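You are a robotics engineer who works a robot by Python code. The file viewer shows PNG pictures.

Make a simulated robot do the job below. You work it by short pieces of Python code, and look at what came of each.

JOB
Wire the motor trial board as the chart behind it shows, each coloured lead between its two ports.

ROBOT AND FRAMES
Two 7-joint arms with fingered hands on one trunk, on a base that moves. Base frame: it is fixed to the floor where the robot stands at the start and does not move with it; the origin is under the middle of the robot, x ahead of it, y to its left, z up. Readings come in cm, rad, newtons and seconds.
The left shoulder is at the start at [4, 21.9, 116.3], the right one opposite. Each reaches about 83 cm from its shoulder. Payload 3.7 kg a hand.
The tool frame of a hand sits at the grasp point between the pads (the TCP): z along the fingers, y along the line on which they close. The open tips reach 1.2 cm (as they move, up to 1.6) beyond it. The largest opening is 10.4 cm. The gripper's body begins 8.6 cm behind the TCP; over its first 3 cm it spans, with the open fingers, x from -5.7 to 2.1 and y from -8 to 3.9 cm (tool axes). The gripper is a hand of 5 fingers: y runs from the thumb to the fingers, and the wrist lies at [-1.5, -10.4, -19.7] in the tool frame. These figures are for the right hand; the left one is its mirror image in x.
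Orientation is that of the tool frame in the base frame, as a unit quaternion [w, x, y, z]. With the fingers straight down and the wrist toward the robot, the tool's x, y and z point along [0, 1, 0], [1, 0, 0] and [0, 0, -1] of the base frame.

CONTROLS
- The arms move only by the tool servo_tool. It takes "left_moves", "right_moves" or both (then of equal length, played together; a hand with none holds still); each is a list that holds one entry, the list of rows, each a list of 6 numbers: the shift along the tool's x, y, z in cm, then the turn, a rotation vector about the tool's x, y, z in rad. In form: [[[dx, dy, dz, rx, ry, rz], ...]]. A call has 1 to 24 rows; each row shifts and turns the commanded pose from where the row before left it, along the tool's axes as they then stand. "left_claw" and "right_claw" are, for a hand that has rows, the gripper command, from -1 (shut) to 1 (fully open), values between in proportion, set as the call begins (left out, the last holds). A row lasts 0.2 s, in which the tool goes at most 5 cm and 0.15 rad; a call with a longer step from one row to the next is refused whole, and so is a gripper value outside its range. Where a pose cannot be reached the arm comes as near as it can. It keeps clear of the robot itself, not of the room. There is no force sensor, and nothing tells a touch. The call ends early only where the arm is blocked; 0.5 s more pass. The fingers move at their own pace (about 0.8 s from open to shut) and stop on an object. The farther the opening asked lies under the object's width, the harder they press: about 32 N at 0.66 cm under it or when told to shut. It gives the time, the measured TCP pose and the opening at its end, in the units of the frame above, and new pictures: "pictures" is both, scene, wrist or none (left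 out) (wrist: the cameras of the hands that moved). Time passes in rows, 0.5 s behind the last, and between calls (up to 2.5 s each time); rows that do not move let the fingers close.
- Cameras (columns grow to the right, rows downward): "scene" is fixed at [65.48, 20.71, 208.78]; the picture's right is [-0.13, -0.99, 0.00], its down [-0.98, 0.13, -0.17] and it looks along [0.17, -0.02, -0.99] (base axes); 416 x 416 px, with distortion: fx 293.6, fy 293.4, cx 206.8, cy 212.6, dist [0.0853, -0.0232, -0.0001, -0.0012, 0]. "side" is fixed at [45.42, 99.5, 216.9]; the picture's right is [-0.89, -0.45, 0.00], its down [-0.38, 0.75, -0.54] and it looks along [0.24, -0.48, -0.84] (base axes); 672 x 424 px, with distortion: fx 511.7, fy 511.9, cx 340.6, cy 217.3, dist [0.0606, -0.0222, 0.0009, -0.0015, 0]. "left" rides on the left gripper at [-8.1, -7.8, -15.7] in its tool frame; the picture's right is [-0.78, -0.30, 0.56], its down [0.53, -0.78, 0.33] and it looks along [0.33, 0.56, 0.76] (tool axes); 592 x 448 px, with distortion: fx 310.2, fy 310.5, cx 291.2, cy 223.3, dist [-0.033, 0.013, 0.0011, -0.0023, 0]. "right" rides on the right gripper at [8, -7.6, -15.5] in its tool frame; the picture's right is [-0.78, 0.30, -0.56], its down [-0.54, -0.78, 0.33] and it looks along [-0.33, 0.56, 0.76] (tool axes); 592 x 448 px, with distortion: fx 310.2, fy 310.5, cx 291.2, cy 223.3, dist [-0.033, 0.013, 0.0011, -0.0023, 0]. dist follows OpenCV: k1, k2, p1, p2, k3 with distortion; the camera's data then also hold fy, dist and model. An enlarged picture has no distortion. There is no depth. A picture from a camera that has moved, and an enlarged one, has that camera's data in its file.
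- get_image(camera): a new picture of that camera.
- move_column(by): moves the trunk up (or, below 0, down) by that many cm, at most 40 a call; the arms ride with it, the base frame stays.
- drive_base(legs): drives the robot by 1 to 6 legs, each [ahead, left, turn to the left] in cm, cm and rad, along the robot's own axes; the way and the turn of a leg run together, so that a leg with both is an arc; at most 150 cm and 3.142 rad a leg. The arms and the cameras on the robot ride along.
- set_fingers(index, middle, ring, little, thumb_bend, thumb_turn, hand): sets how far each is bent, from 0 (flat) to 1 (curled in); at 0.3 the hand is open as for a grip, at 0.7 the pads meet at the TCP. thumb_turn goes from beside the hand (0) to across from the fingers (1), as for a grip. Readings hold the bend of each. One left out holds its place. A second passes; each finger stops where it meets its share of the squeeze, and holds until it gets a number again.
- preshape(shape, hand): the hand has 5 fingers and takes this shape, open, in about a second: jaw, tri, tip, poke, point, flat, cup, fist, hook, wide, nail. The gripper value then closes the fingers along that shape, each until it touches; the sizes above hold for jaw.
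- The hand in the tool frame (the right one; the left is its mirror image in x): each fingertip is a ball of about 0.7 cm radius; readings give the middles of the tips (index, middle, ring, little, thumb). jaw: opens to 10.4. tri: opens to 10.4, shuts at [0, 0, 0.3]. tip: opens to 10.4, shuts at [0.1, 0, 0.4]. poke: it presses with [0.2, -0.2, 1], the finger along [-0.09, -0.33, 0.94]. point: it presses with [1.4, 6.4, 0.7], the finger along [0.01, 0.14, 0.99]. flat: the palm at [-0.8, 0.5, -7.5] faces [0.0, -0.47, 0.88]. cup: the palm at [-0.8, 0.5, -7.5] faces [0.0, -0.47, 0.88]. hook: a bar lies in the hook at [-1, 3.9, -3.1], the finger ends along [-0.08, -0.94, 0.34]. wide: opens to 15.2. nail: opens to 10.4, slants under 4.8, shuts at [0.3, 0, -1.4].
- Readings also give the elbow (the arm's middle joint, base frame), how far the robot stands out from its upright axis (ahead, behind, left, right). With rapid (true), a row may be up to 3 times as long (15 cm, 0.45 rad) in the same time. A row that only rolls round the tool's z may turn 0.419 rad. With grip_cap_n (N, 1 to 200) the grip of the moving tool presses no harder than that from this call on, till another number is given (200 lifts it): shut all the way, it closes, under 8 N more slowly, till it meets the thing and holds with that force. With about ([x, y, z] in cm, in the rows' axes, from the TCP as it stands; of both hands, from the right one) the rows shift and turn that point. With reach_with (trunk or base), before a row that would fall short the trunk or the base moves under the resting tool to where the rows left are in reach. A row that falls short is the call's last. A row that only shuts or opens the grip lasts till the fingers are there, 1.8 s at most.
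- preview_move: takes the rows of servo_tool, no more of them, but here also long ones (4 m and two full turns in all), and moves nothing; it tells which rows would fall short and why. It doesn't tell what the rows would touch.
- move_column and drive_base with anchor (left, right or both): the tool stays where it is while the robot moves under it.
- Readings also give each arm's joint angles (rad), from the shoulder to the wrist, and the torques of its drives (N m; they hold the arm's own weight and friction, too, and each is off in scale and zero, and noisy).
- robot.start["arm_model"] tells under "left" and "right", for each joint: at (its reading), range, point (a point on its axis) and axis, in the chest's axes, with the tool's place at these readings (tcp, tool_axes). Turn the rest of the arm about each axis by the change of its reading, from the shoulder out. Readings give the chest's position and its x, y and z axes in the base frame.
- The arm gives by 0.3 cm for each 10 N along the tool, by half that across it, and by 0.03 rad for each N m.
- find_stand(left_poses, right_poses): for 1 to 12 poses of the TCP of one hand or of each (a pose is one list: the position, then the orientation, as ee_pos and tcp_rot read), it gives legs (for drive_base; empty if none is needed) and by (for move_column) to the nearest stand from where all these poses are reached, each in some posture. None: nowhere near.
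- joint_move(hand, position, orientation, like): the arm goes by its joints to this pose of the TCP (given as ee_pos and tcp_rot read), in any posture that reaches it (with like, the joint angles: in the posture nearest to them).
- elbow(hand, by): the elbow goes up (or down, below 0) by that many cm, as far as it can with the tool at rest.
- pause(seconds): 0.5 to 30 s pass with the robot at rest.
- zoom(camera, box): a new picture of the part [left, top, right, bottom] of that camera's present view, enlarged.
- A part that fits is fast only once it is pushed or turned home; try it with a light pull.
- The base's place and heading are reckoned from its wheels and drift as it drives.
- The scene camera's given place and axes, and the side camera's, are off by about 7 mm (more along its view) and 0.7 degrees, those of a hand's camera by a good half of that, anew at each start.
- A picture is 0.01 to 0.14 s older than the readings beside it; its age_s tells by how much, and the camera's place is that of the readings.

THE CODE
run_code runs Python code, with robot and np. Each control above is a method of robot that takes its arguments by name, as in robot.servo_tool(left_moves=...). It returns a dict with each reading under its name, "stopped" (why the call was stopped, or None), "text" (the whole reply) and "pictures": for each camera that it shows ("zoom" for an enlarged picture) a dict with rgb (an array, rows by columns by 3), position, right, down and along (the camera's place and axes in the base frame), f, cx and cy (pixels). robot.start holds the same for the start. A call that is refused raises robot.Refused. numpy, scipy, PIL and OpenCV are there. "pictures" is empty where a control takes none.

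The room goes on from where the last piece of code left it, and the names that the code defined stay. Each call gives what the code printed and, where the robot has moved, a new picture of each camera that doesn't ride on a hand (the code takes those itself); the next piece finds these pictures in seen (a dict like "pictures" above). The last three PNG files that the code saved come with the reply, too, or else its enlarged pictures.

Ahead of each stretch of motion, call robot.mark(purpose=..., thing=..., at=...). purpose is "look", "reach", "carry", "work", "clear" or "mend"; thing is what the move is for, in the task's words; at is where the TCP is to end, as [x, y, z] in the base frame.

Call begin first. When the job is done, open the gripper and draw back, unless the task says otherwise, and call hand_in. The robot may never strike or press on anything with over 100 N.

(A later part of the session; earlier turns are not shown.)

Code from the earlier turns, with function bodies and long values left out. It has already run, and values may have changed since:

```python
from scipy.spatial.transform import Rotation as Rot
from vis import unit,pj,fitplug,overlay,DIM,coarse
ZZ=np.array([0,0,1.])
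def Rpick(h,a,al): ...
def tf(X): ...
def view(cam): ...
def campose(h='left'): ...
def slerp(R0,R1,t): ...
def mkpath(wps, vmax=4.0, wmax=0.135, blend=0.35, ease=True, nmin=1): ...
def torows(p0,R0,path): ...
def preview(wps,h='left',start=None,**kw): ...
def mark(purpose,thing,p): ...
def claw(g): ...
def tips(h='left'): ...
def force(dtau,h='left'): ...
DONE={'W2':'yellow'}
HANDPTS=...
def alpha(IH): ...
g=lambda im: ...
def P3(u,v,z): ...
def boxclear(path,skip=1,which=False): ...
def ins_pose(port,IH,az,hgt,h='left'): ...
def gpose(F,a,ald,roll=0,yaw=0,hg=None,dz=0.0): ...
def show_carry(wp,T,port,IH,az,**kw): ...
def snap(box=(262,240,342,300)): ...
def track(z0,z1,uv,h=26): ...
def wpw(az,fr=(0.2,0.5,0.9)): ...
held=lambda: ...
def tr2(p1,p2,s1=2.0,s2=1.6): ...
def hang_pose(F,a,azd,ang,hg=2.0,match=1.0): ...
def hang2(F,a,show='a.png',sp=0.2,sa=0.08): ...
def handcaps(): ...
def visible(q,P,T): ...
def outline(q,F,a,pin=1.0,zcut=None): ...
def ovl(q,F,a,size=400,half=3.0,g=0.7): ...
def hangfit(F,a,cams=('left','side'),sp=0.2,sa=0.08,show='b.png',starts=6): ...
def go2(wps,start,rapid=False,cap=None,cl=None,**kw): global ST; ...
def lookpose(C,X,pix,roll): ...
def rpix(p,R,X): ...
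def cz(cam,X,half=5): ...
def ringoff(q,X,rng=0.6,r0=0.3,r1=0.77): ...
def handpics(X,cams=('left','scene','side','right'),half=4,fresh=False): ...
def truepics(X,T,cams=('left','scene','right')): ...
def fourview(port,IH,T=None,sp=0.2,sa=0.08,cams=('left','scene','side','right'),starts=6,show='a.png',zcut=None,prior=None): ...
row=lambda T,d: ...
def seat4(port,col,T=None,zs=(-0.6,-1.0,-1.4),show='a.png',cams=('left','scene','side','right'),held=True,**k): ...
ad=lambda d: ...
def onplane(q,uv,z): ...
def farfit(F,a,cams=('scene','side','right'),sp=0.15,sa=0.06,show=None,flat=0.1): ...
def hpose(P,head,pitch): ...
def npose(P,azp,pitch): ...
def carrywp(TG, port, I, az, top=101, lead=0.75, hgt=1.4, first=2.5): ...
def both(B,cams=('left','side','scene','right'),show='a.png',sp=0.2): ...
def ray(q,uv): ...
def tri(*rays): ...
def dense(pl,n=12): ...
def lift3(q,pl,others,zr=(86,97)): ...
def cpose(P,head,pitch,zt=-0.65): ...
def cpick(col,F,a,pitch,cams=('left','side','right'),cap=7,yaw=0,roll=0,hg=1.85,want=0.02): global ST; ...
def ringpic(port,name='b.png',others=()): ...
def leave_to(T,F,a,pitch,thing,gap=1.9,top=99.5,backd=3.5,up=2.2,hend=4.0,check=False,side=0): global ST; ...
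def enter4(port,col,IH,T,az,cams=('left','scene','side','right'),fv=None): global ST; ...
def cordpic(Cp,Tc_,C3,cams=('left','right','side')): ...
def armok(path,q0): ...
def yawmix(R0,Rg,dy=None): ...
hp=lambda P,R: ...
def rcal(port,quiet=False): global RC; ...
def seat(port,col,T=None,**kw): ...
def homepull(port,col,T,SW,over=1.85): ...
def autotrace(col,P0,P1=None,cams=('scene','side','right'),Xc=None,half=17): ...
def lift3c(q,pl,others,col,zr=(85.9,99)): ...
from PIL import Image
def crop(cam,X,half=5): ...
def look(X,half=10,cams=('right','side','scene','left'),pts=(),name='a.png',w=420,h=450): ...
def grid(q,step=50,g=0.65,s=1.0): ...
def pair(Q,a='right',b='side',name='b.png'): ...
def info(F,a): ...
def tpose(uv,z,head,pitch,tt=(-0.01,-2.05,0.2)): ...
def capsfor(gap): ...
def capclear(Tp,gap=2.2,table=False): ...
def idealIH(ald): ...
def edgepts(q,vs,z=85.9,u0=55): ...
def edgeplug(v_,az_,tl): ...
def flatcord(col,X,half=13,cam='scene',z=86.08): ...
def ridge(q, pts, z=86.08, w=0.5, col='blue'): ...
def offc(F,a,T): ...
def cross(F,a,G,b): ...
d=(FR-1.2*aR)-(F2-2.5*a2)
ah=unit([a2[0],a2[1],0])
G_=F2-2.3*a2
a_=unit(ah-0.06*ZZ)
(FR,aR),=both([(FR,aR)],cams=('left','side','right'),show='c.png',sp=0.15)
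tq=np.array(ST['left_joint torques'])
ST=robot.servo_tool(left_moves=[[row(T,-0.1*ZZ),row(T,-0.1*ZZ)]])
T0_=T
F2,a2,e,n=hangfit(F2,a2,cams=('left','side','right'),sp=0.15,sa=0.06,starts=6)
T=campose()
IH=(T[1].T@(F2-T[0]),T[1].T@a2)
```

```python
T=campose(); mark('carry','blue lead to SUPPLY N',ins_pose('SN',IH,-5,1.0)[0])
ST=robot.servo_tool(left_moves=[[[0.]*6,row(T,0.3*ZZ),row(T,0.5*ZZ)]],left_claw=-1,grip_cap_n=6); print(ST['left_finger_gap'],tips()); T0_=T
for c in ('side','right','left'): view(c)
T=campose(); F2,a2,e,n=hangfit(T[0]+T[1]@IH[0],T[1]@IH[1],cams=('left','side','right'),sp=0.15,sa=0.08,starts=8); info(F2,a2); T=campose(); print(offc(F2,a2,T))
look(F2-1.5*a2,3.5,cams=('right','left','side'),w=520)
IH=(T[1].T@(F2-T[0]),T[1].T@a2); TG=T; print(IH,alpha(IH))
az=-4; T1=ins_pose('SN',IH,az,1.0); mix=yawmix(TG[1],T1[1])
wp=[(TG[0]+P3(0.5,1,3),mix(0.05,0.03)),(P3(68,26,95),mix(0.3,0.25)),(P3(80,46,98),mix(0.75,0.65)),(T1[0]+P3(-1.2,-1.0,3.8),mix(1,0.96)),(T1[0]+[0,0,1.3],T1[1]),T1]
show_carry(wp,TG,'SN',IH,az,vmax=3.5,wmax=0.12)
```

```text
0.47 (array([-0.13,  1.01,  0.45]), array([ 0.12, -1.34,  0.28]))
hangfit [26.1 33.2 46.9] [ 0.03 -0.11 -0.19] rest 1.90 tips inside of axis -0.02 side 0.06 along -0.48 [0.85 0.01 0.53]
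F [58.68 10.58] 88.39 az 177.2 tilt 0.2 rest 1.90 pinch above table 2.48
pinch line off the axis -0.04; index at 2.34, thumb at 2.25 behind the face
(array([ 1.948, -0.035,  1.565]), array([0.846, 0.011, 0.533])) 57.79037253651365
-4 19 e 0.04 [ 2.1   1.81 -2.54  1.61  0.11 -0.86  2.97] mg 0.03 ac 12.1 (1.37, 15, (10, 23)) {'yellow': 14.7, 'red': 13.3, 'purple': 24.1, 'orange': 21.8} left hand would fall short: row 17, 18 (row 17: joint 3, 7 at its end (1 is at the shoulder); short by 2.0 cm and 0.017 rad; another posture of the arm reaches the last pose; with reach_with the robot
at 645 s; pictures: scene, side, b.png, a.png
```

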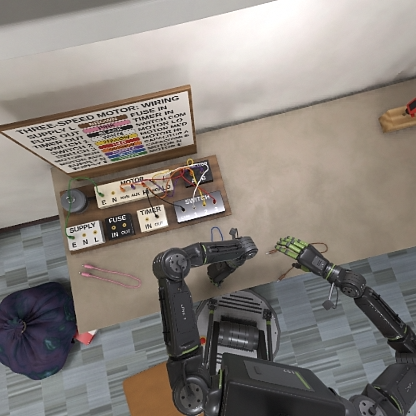

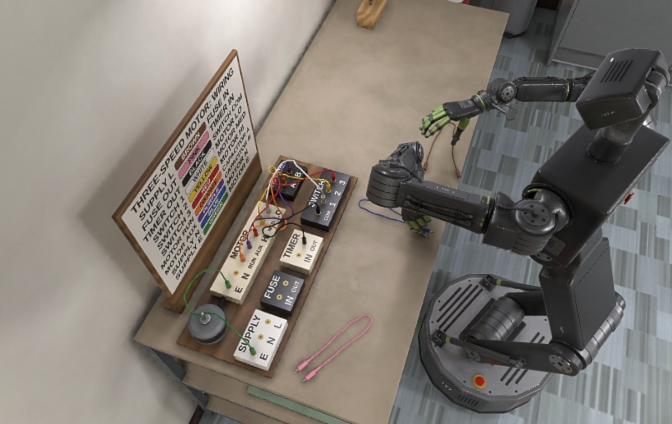

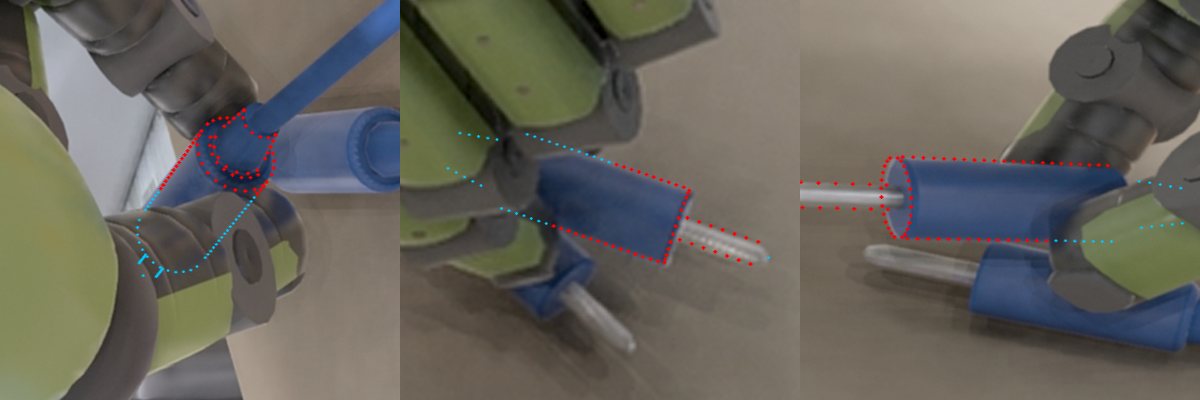

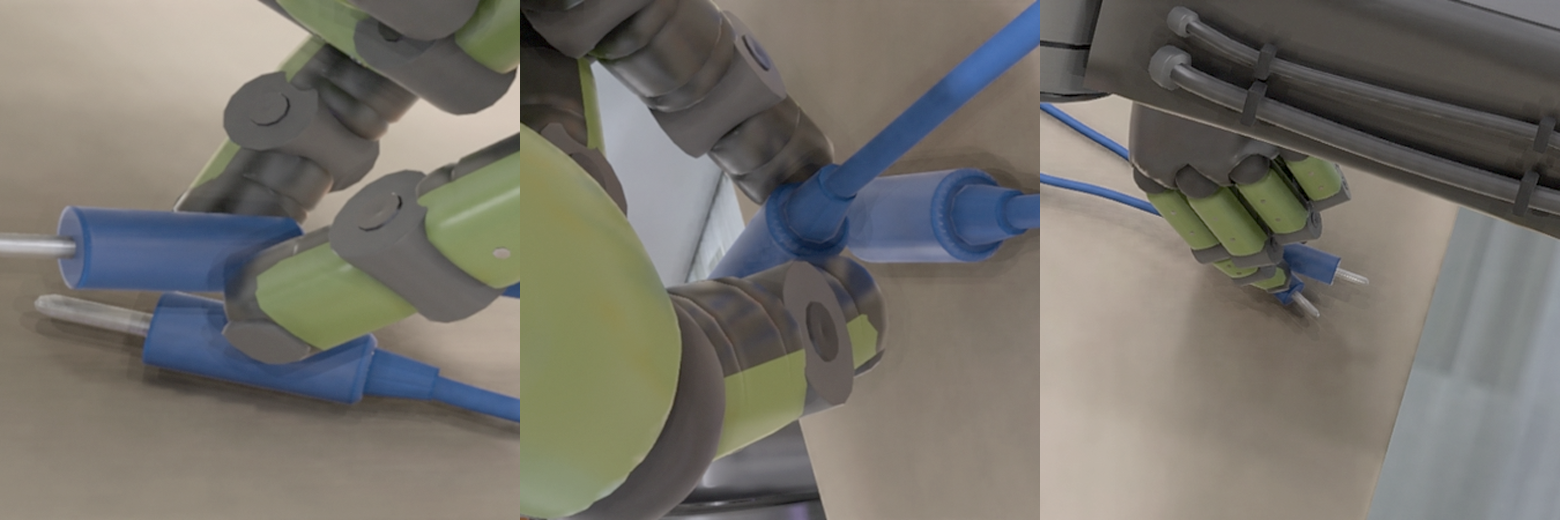

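```python
def bluewp(port,az):
    T1=ins_pose(port,IH,az,1.0); mix=yawmix(TG[1],T1[1])
    if port=='SN': return [(TG[0]+P3(0.5,1,3),mix(0.05,0.03)),(P3(68,26,95),mix(0.3,0.25)),(P3(80,46,98),mix(0.75,0.65)),(T1[0]+P3(-1.2,-1.0,3.8),mix(1,0.96)),(T1[0]+[0,0,1.3],T1[1]),T1]
    return [(TG[0]+P3(0.5,1,3),mix(0.05,0.03)),(P3(69,30,96),mix(0.3,0.2)),(P3(83,45,101),mix(0.7,0.5)),(P3(97,45.5,103),mix(0.9,0.8)),(T1[0]+P3(-1.0,0.3,4.5),mix(1,0.97)),(T1[0]+[0,0,1.3],T1[1]),T1]
for port,azs in (('SN',(-9,-14)),('MN',(-12,-8,-4))):
    for az in azs:
        show_carry(bluewp(port,az),TG,port,IH,az,vmax=3.5,wmax=0.12); print('   ',port,capclear(ins_pose(port,IH,az,-1.42),1.1),boxclear([ins_pose(port,IH,az,-1.42)],1,True))
print(list(DONE),HANDPTS[10])
```

```text
-9 19 e 0.01 [ 2.09  1.83 -2.54  1.58  0.05 -0.75  2.97] mg 0.03 ac 12.1 (1.23, 15, (10, 23)) {'yellow': 14.7, 'red': 13.3, 'purple': 24.3, 'orange': 22.1} left hand would fall short: row 17, 18 (row 17: joint 3, 7 at its end (1 is at the shoulder); short by 1.1 cm and 0.0 rad; another posture of the arm reaches the last pose; with reach_with the robot l
    SN (0.87, 10, 3) (0.27, 0, (10, 23))
-14 19 e 0.00 [ 2.09  1.86 -2.52  1.55  0.01 -0.63  2.95] mg 0.03 ac 12.1 (1.11, 15, (10, 23)) {'yellow': 14.8, 'red': 13.3, 'purple': 24.5, 'orange': 22.4} every row is in reach
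    SN (0.65, 10, 3) (0.09, 0, (10, 23))
-12 22 e 0.00 [ 1.02  1.21 -1.42  1.23  0.2  -0.87  2.96] mg 0.04 ac 5.4 (1.15, 18, (10, 24)) {'yellow': 14.3, 'red': 10.3, 'purple': 6.4, 'orange': 2.7} every row is in reach
    MN (0.61, 10, 5) (0.15, 0, (10, 24))
-8 22 e 0.00 [ 1.01  1.17 -1.38  1.22  0.2  -0.95  2.96] mg 0.04 ac 5.1 (1.25, 18, (10, 24)) {'yellow': 14.2, 'red': 10.1, 'purple': 6.2, 'orange': 2.4} every row is in reach
    MN (0.77, 10, 5) (0.3, 0, (10, 24))
-4 22 e 0.00 [ 1.    1.14 -1.34  1.2   0.21 -1.04  2.96] mg 0.04 ac 4.9 (1.36, 18, (10, 24)) {'yellow': 13.8, 'red': 9.9, 'purple': 6.0, 'orange': 2.2} every row is in reach
    MN (0.93, 10, 5) (0.47, 0, (10, 24))
['W2', 'MM', 'CB', 'MA', 'W3', 'MH', 'MR', 'CA', 'ML', 'W1', 'WC', 'TO', 'SE', 'ME'] [-0.1   2.6  -1.3   0.85]
at 645 s; pictures: scene, side
```

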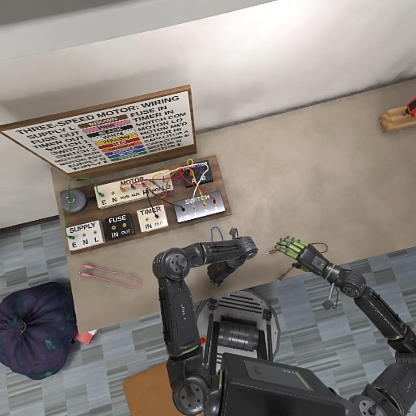

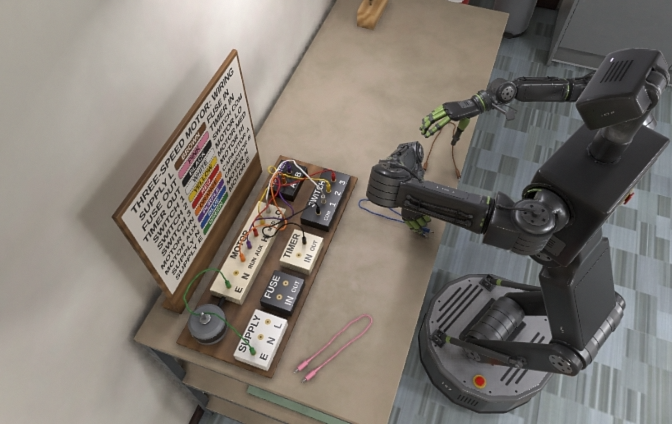

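```python
az=-5; wp=bluewp('MN',az)
mark('carry','blue lead to MOTOR N',wp[-1][0]); go2(wp,TG,vmax=3.6,wmax=0.125); print(held())
for c in ('scene','side','right','left'): view(c)
look(P3(88,32,90),22,name='c.png',cams=('scene','side','right'),w=560)
rcal('FO')
T,IH2,pics=fourview('MN',IH,sp=.25,sa=.12,starts=10)
```

```text
go2 21 rows; off [ 0.04  0.13 -0.14] gap 0.33 clock 650.2 q [ 1.11  1.17 -1.52  1.23  0.24 -1.02  3.01] (array([-0.15,  1.01,  0.47]), array([-0.16, -1.15,  0.3 ]))
True
rcal [('FI', [-0.01, 0.05], 0.46), ('FO', [-0.01, 0.05], 0.55)] [-0.11 -0.04 -0.41]
locate ['SN', 'SL'] corr [-0.05 -0.03 -0.02] sd [0.03 0.06 0.07] res 0.3
[27.6 33.6 34.3 28.9] [ 0.    0.02 -0.  ] tip u 0.06 v -0.08 z 0.86 lean u -1.9 v -3.7 [ 1.93 -0.05  1.67] [ 0.86 -0.06  0.51]
at 650 s; pictures: scene, side, c.png, a.png
```

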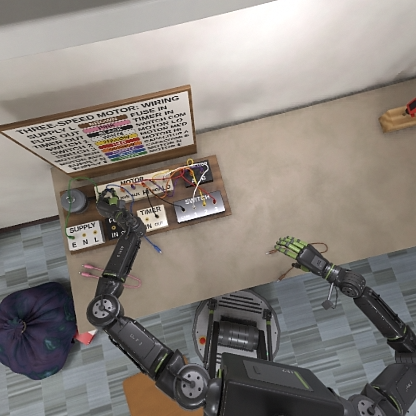

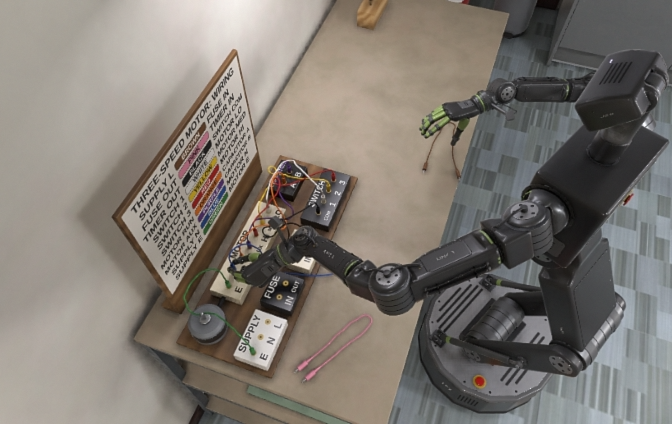

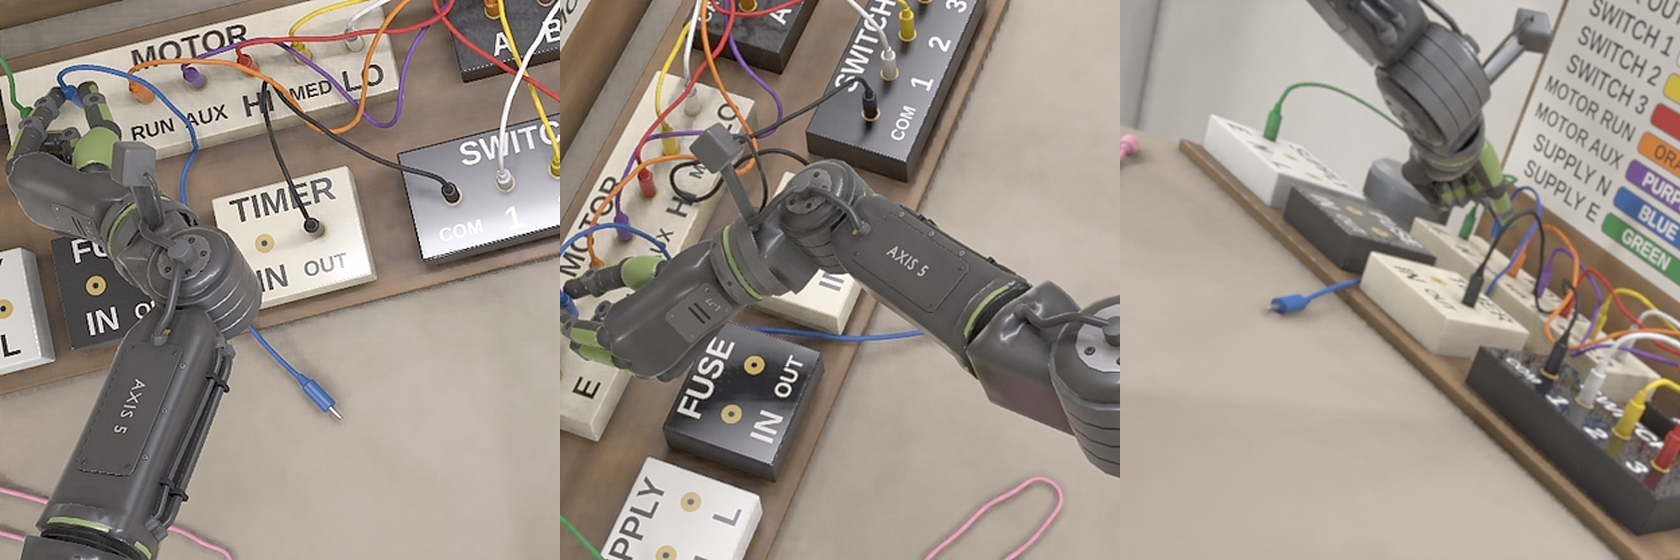

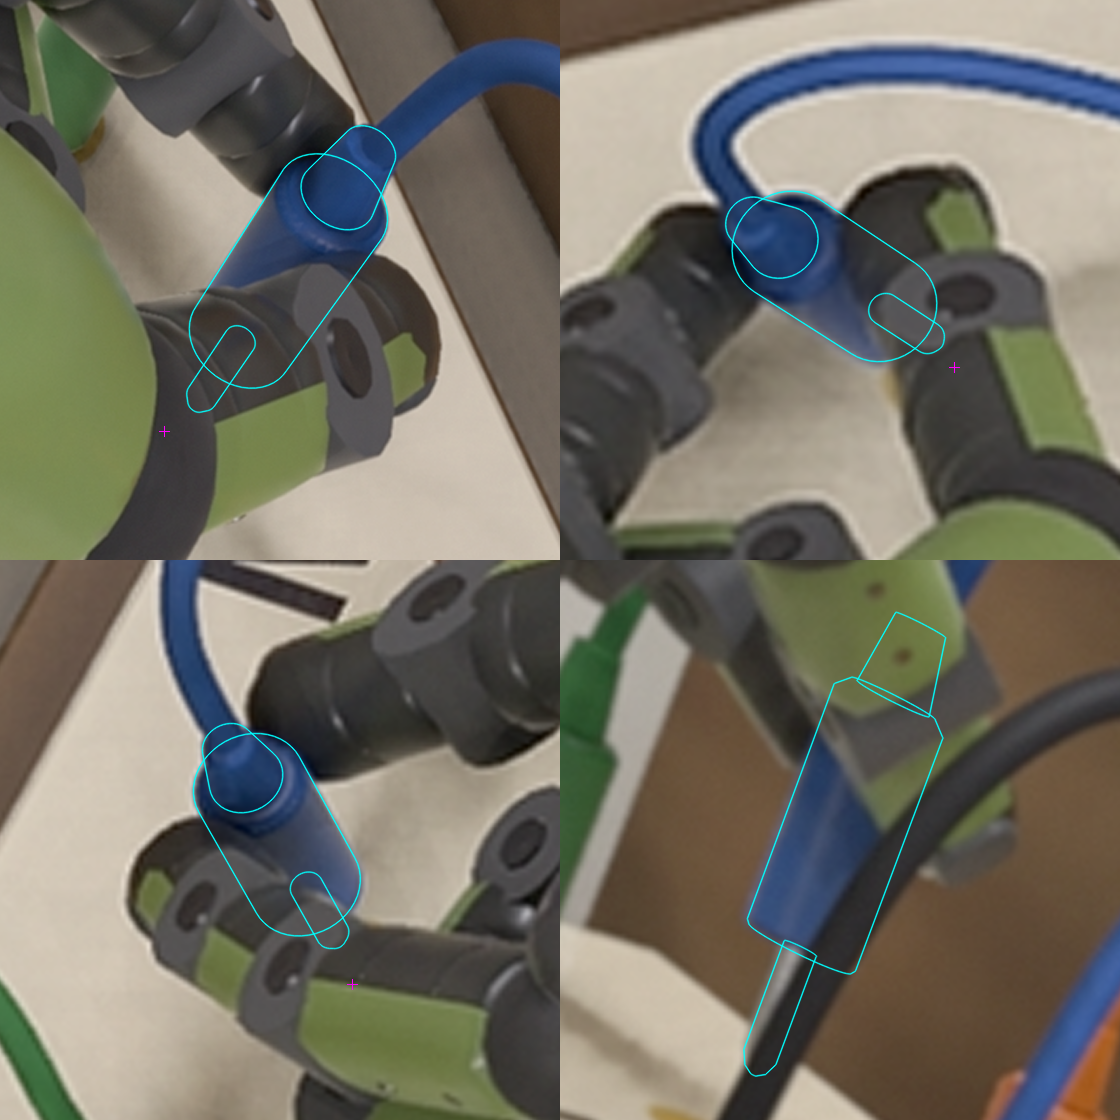

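```python
T,SW=enter4('MN','blue',IH2,T,az)
```

```text
go2 2 rows; off [0.02 0.01 0.14] gap 0.36 clock 651.1 q [ 1.    1.14 -1.4   1.22  0.13 -1.05  3.02] (array([-0.04,  0.85,  0.41]), array([ 0.04, -1.26,  0.38]))
locate ['SN', 'SL'] corr [-0.01 -0.07 -0.05] sd [0.03 0.07 0.07] res 0.2
[31.7 35.3 30.5 30.4] [ 0.02 -0.02  0.01] tip u 0.08 v -0.09 z 0.38 lean u 0.3 v 2.0 [ 1.93 -0.07  1.62] [ 0.86 -0.01  0.51]
(array([-0.04,  0.85,  0.41]), array([-0.02, -1.24,  0.26])) [3.7 1.4 1. ]
locate ['SN', 'SL'] corr [-0.1  -0.03  0.  ] sd [0.03 0.07 0.07] res 0.4
[30.5 37.8 30.  29.6] [0.   0.01 0.01] tip u 0.08 v -0.01 z -0.40 lean u 1.6 v 2.2 [ 1.85 -0.01  1.62] [ 0.85 -0.    0.53]
locate ['SN', 'SL'] corr [ 0.1   0.01 -0.03] sd [0.03 0.07 0.07] res 0.3
seat4 MN blue gap 0.69 lean u 1.0 v 3.0 [35.  42.2 30.5 27. ] [ 0.01 -0.   -0.01]
force [5.6 2.2 1.8] pinch rel plug: fw -0.07 side -0.02 up 0.44 (array([-0.22,  0.93,  0.41]), array([ 0.02, -1.16,  0.37]))
at 653 s; pictures: scene, side, b.png, a.png, c.png
```

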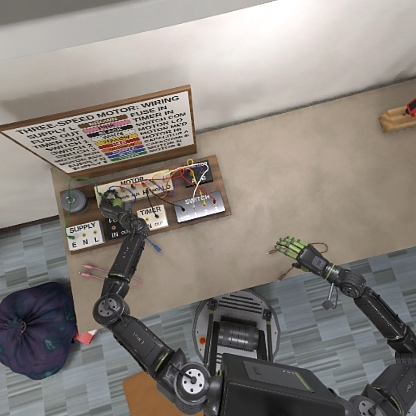

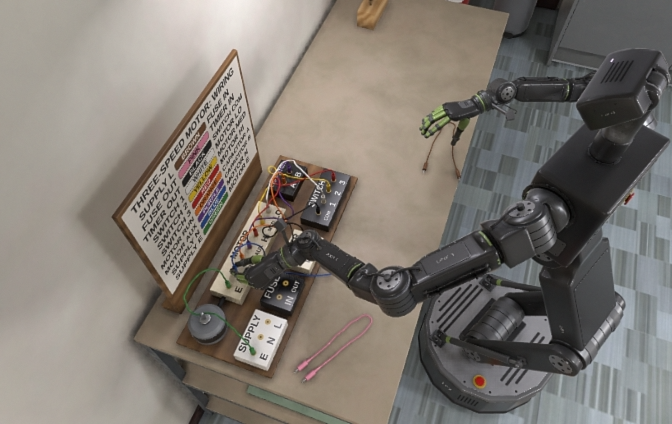

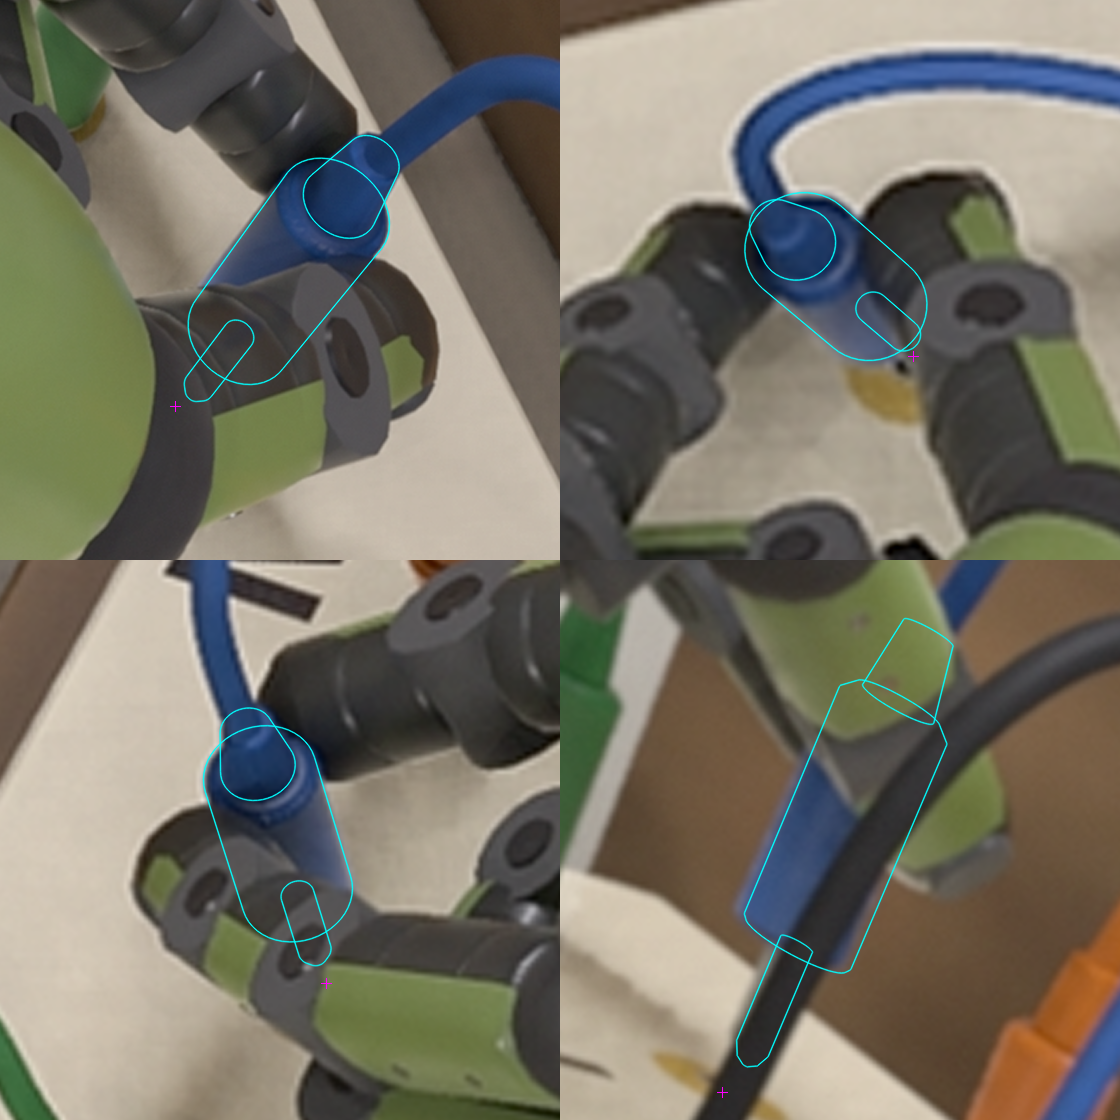

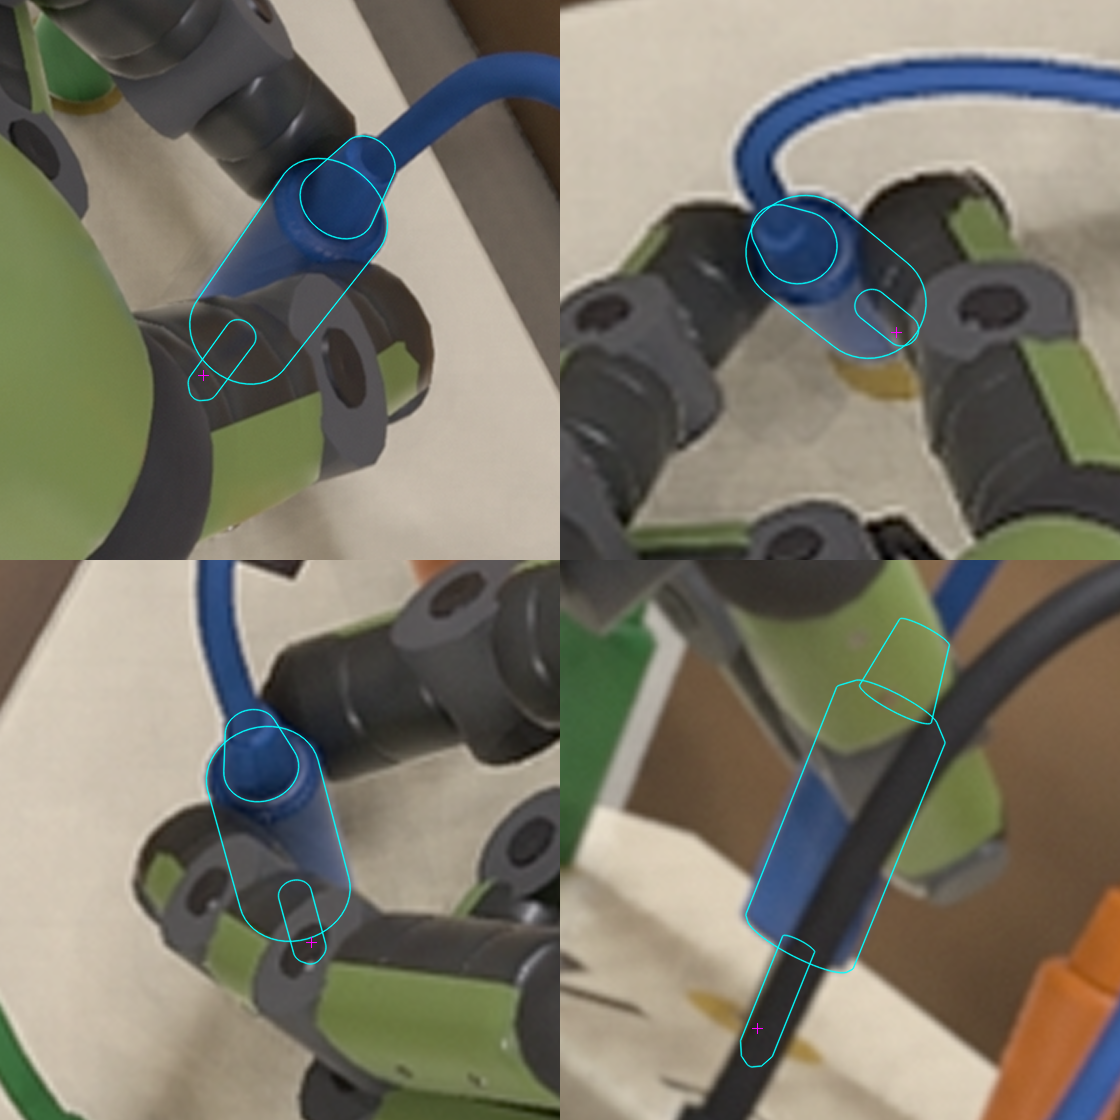

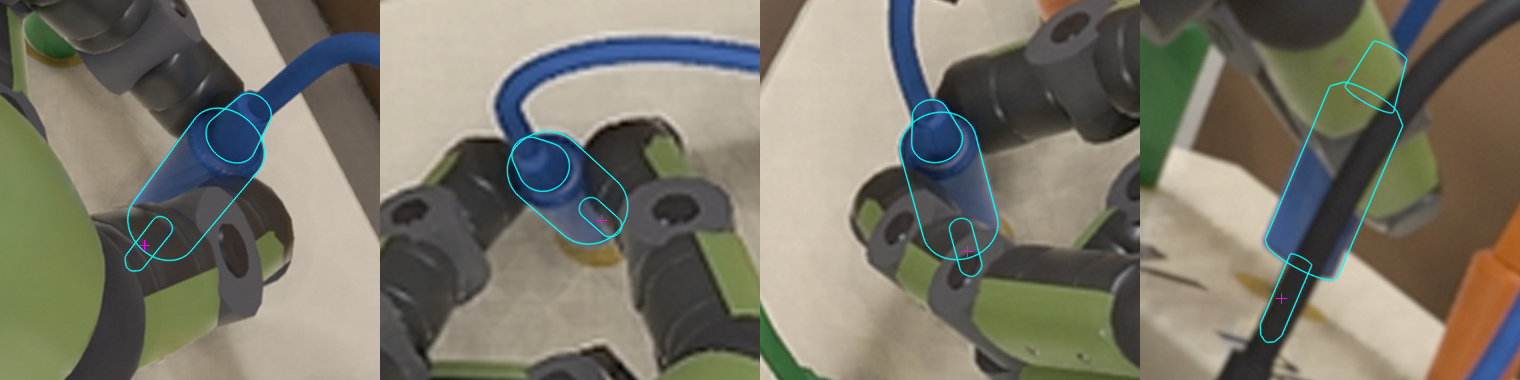

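```python
T=homepull('MN','blue',T,SW); print(tips())
```

```text
locate ['SN', 'SL'] corr [-0.07 -0.01  0.02] sd [0.03 0.07 0.07] res 0.2
rcal: no ring
seat4 MN blue gap -0.00 lean u 0.5 v -0.0 [32.9 37.8 35.3 17.7] [ 0.02 -0.01 -0.  ]
force [ 1.8 -0.5 14.7] load 1.21 pinch rel plug: fw -0.08 side -0.06 up 0.22
pull [  5.9   0.4 -22.7]
locate ['SN', 'SL'] corr [-0.08  0.05  0.04] sd [0.03 0.07 0.07] res 0.5
rcal: no ring
seat4 MN blue gap 0.13 lean u 0.7 v 1.6 [27.8 33.7 30.7 14.1] [-0.03  0.06 -0.02]
(array([-0.11,  0.85,  0.38]), array([ 0.04, -0.94,  0.23]))
at 656 s; pictures: scene, side, a.png, b.png
```

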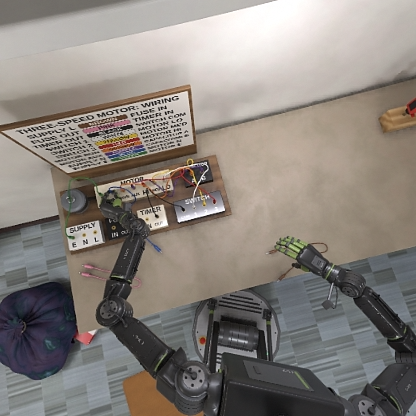

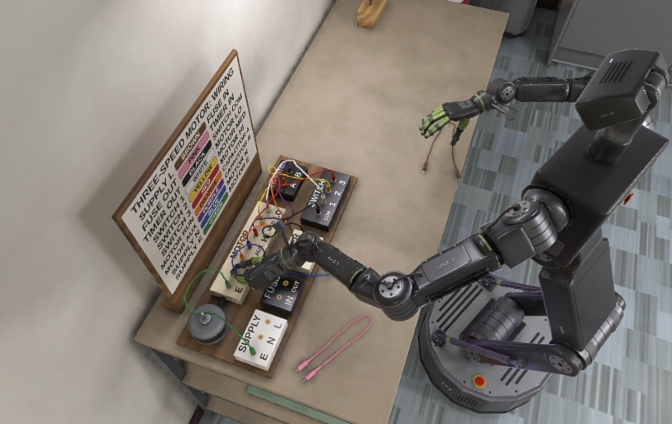

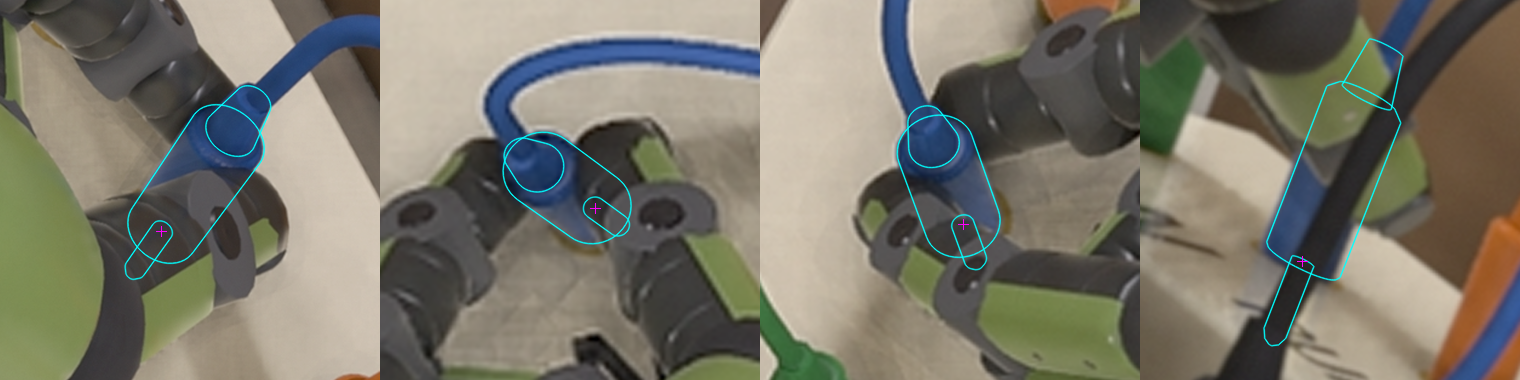

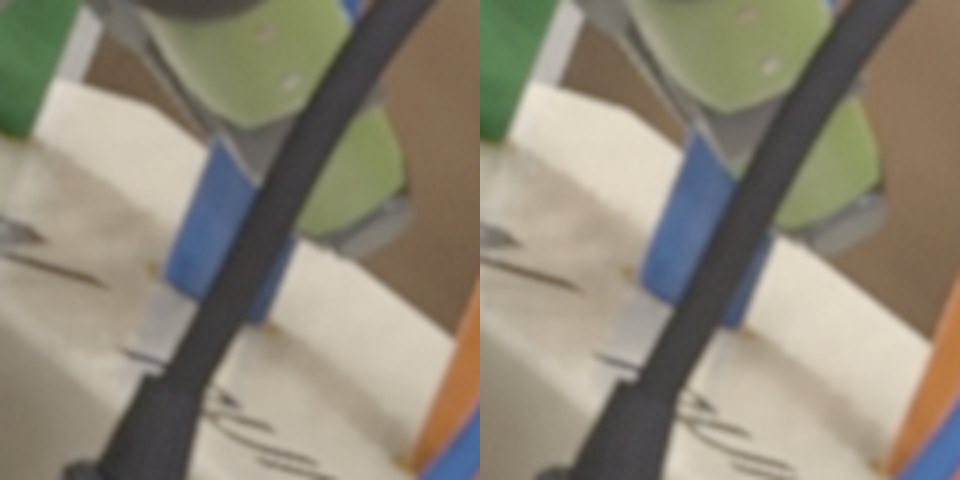

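```python
for c in ('scene','side','right'): view(c)
Xc=P3(77.5,30,86.5); Q={c:cz(c,Xc,5) for c in ('scene','right')}; print(pair(Q,'scene','right','a.png'))
Xp=P3(78,60,86.5); Qp={c:cz(c,Xp,6) for c in ('scene','side')}; print(pair(Qp,'scene','side','b.png'))
```

```text
416
416
at 656 s; pictures: a.png, b.png
```

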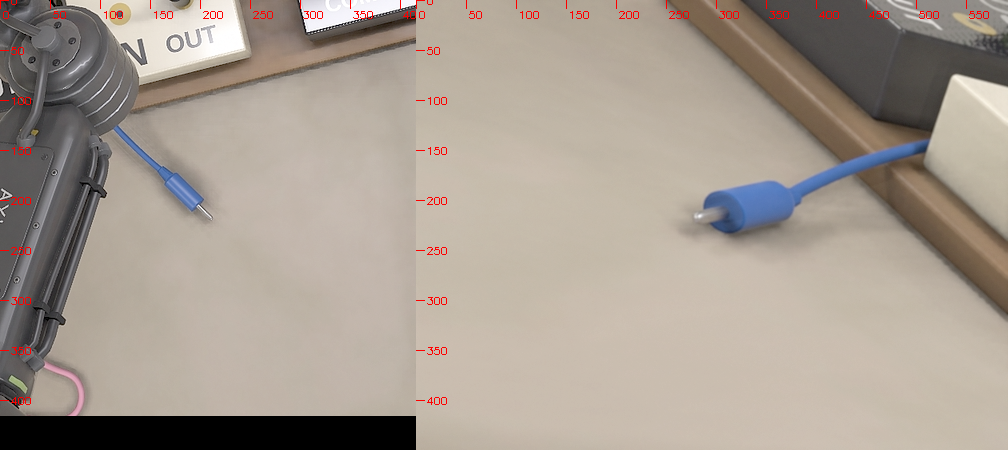

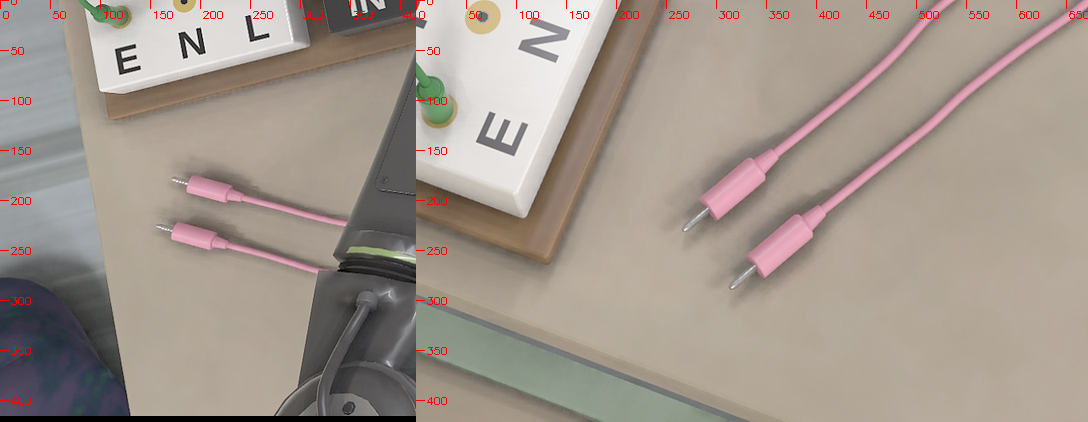

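```python
pin=tri(ray(Q['scene'],(212,219)),ray(Q['right'],(697-416,218))); rear=tri(ray(Q['scene'],(172,179)),ray(Q['right'],(779-416,200)))
a_=unit(pin-rear); FR,aR,im0=farfit(pin-1.42*a_,a_,cams=('scene','right'),flat=0.06); info(FR,aR)
PK=[]; ims=[]
for f_,r_ in (((189,183),(229,193)),((173,230),(214,240))):
    F_=onplane(Qp['scene'],f_,86.48); a_=unit(F_-onplane(Qp['scene'],r_,86.48)); F_,a_,im=farfit(F_,a_,cams=('scene','side'),flat=0.03); PK.append((F_,a_)); ims.append(im)
Image.fromarray(np.vstack([im0]+ims)).save('a.png')
```

```text
farfit u,v [77.89 30.44] rest -0.12 az -147.8 tilt -0.0 [56.  56.1]
F [77.89 30.44] 86.36 az -147.8 tilt -0.0 rest -0.12 pinch above table 0.46
farfit u,v [79.87 60.63] rest -0.01 az 60.7 tilt 0.4 [64.2 52.9]
farfit u,v [77.09 62.21] rest -0.01 az 61.0 tilt -0.5 [62. 54.]
at 656 s; pictures: a.png
```

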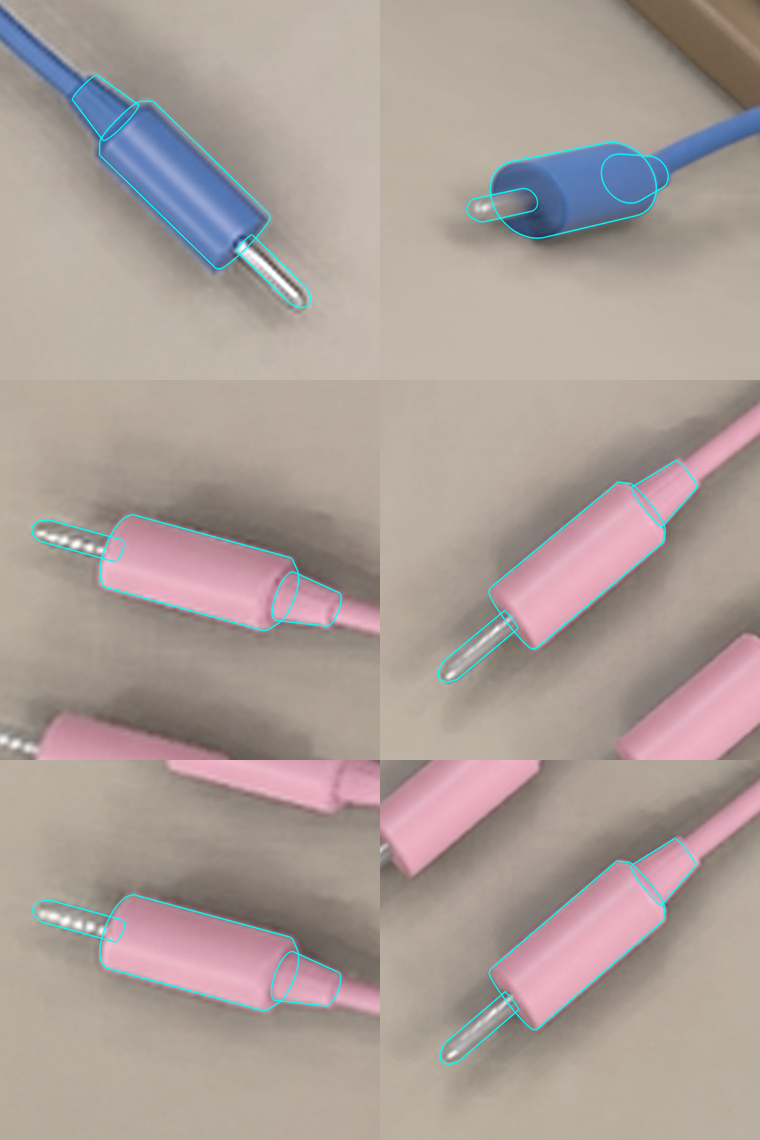

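```python
Xc=P3(96,30,95); Q={c:cz(c,Xc,10) for c in ('scene','right','side')}; print(pair(Q,'scene','right','a.png')); Image.fromarray(grid(Q['side'])).save('b.png')
```

```text
416
at 656 s; pictures: a.png, b.png
```

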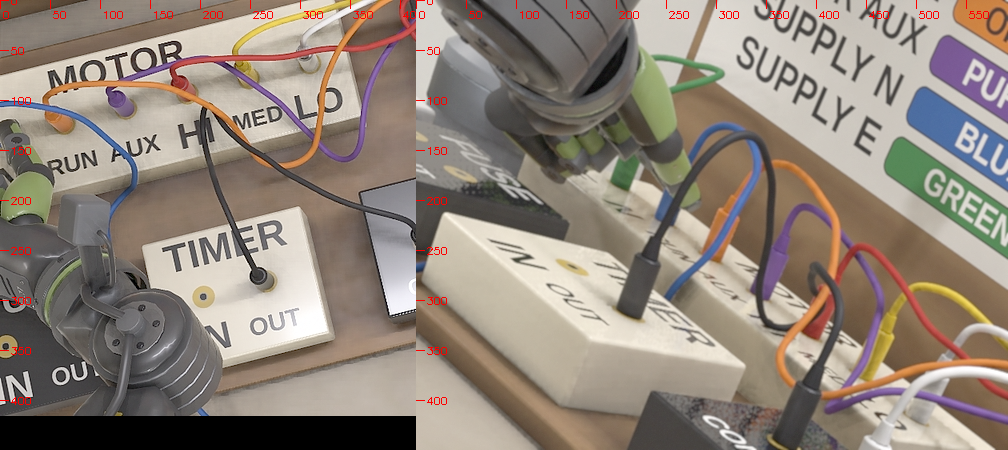

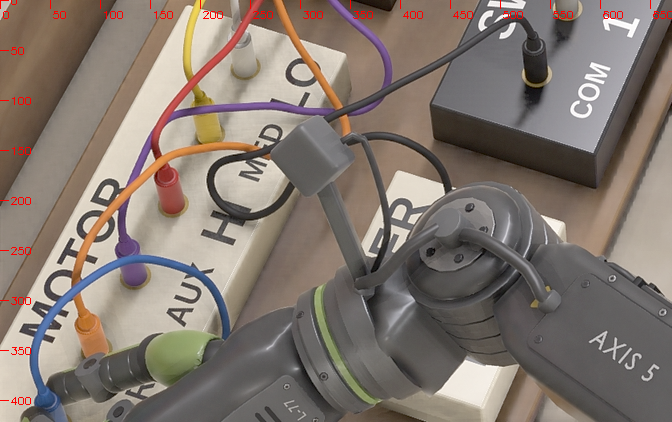

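```python
def match2(qa,A,qb,B):
    A=dense(np.array(A,float),6); B=dense(np.array(B,float),12); out=[]
    for uv in A:
        P=np.array([onplane(qa,uv,z_) for z_ in np.arange(87,104,0.1)]); D=np.linalg.norm(pj(qb,P)[:,None]-B[None],axis=2).min(1); out.append(np.r_[P[D.argmin()],D.min()])
    return np.array(out)
BK=match2(Q['right'],[(236,236),(250,205),(275,160),(305,135),(335,140),(353,170),(355,220)],Q['scene'],[(257,272),(240,243),(222,205),(208,165),(203,125),(205,105)])
print(np.c_[[tf(p[:3]) for p in BK[::4]],BK[::4,2:]].round(1))
def ptclear(path,P):
    out=[(np.linalg.norm((p+HANDPTS[:,:3]@R.T)[:,None]-P[None,:,:3],axis=2)-HANDPTS[:,3:]).min() for p,R in path]; return round(min(out),1),int(np.argmin(out))
FR[2]=86.5; aR=unit([aR[0],aR[1],0]); T=campose()
for pitch in (60,75,90,100):
    TGf=gpose(FR,aR,pitch,dz=0.3); f=unit([T[1][0,2],T[1][1,2],0]); p1=T[0]-3.5*f+[0,0,2.8]; mix=yawmix(T[1],TGf[1])
    wp=[(p1,T[1]),(P3(90,40,100),mix(0.3,0.35)),(TGf[0]+P3(0,1,8),mix(0.85,0.85)),(TGf[0]+[0,0,2.6],TGf[1])]
    path=mkpath([T]+wp+[TGf],vmax=4); print(pitch,len(path),armok(path,ST['left_joint angles']),boxclear(path[2:],1,True),ptclear(path[2:],BK),ptclear([TGf],BK))
```

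```text
[[91.1 28.2 93.9  5.7]
 [90.8 27.7 95.2  3.2]
 [90.8 27.5 96.4  0.3]
 [90.8 27.4 97.7  1.1]
 [92.1 27.9 98.7  2.5]
 [92.9 27.8 99.1  2.1]
 [94.1 28.1 99.2  1.3]
 [95.7 28.3 98.4  3.3]
 [96.8 28.6 97.3  2.4]]
60 16 ('e 0.00 mg 0.03 ac 4.0@15/16', array([ 1.363,  0.851, -1.907,  0.882,  1.795, -1.914,  2.385])) (0.66, 13, (6, 1)) (np.float64(-0.1), 13) (np.float64(-0.1), 0)
75 14 ('e 0.00 mg 0.03 ac 4.1@0/14', array([ 1.365,  0.972, -1.809,  1.22 ,  1.605, -1.84 ,  2.728])) (1.62, 11, (10, 7)) (np.float64(1.6), 11) (np.float64(1.6), 0)
90 12 ('e 0.06 mg 0.03 ac 4.2@0/12', array([ 1.034,  1.022, -1.312,  1.455,  1.222, -1.977,  2.972])) (1.69, 9, (10, 7)) (np.float64(3.3), 9) (np.float64(3.3), 0)
100 12 ('e 0.15 mg 0.03 ac 4.1@0/12', array([ 0.896,  1.026, -1.152,  1.516,  1.032, -1.977,  2.972])) (1.68, 9, (10, 7)) (np.float64(5.4), 9) (np.float64(5.4), 0)
at 656 s; pictures: none, as the robot has not moved
```

```python
pitch=74; TGf=gpose(FR,aR,pitch,dz=0.3); f=unit([T[1][0,2],T[1][1,2],0]); p1=T[0]-3.5*f+[0,0,2.8]; mix=yawmix(T[1],TGf[1])
wp=[(p1,T[1]),(P3(90,40,100),mix(0.3,0.35)),(TGf[0]+P3(0,1,8),mix(0.85,0.85)),(TGf[0]+[0,0,2.6],TGf[1])]
If=(TGf[1].T@(FR-TGf[0]),TGf[1].T@aR)
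def hold(I,F,a):
    # hand pose that puts a held plug at F,a with a level pinch line
    ald=np.degrees(np.arccos(I[1][2])); tl=np.degrees(np.arcsin(-a[2])); R=Rpick('left',unit([a[0],a[1],0]),np.radians(ald+tl)); b=R@I[1]; w=np.cross(b,a)
    if np.linalg.norm(w)>1e-6: R=Rot.from_rotvec(unit(w)*np.arcsin(np.linalg.norm(w))).as_matrix()@R
    return F-R@I[0],R
def adt(az_,tl): return ad(az_)*np.cos(np.radians(tl))-ZZ*np.sin(np.radians(tl))
ap=adt(170,42); Fp=P3(81.7,45.8,86.15)-1.42*ap; Tp=hold(If,Fp,ap); Tq=gpose(Fp,ap,90)
mid=[(TGf[0]+P3(0.5,1,4),TGf[1]),(P3(82.5,39,96),slerp(TGf[1],Tp[1],0.5)),(Tp[0]+[0,0,4.5],slerp(TGf[1],Tp[1],0.95)),Tp]
path=mkpath([T]+wp,vmax=4); s,q1=armok(mkpath([T]+wp+[TGf],vmax=4),ST['left_joint angles']); print(len(path),s); print(armok(mkpath([TGf]+mid+[Tq]),q1),capclear(Tp),capclear(Tq))
r=preview(wp+[TGf]+mid+[Tq],start=T)['text'].split('\n')[0]; print(r[:300]); assert r.startswith('every')
mark('reach','second blue plug',TGf[0]); ST=robot.servo_tool(left_moves=[[[0.]*6]+torows(*T,path)],left_claw=claw(1.9),grip_cap_n=200); print(ST['stopped'],ST['clock'],tips(),np.round(ST['left_joint angles'],2))
for c in ('scene','side','right'): view(c)
(FR,aR),=both([(FR,aR)],cams=('left','side','scene','right')); info(FR,aR)
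look(P3(95,38,92),13,cams=('scene','side','right'),w=520,name='b.png');
```

```text
14 e 0.00 mg 0.03 ac 4.1@0/14
('e 0.00 mg 0.10 ac 7.7@0/14', array([ 1.324,  1.377, -1.756,  1.575,  0.948, -1.489,  2.186])) (0.77, 0, 6) (0.45, 0, 6)
every row is in reach
None 659.9 (array([-0.13,  1.68,  0.4 ]), array([-0.04, -1.7 ,  0.24])) [ 1.41  1.01 -1.77  1.27  1.61 -1.92  2.73]
[50.4  7.2 32.2 54.7] [ 0.   -0.05 -0.06] [-0.04  0.03 -0.08] az -147.7 tilt -0.4 rest -0.06
F [77.85 30.47] 86.42 az -147.7 tilt -0.4 rest -0.06 pinch above table 0.54
at 660 s; pictures: scene, side, a.png, b.png
```

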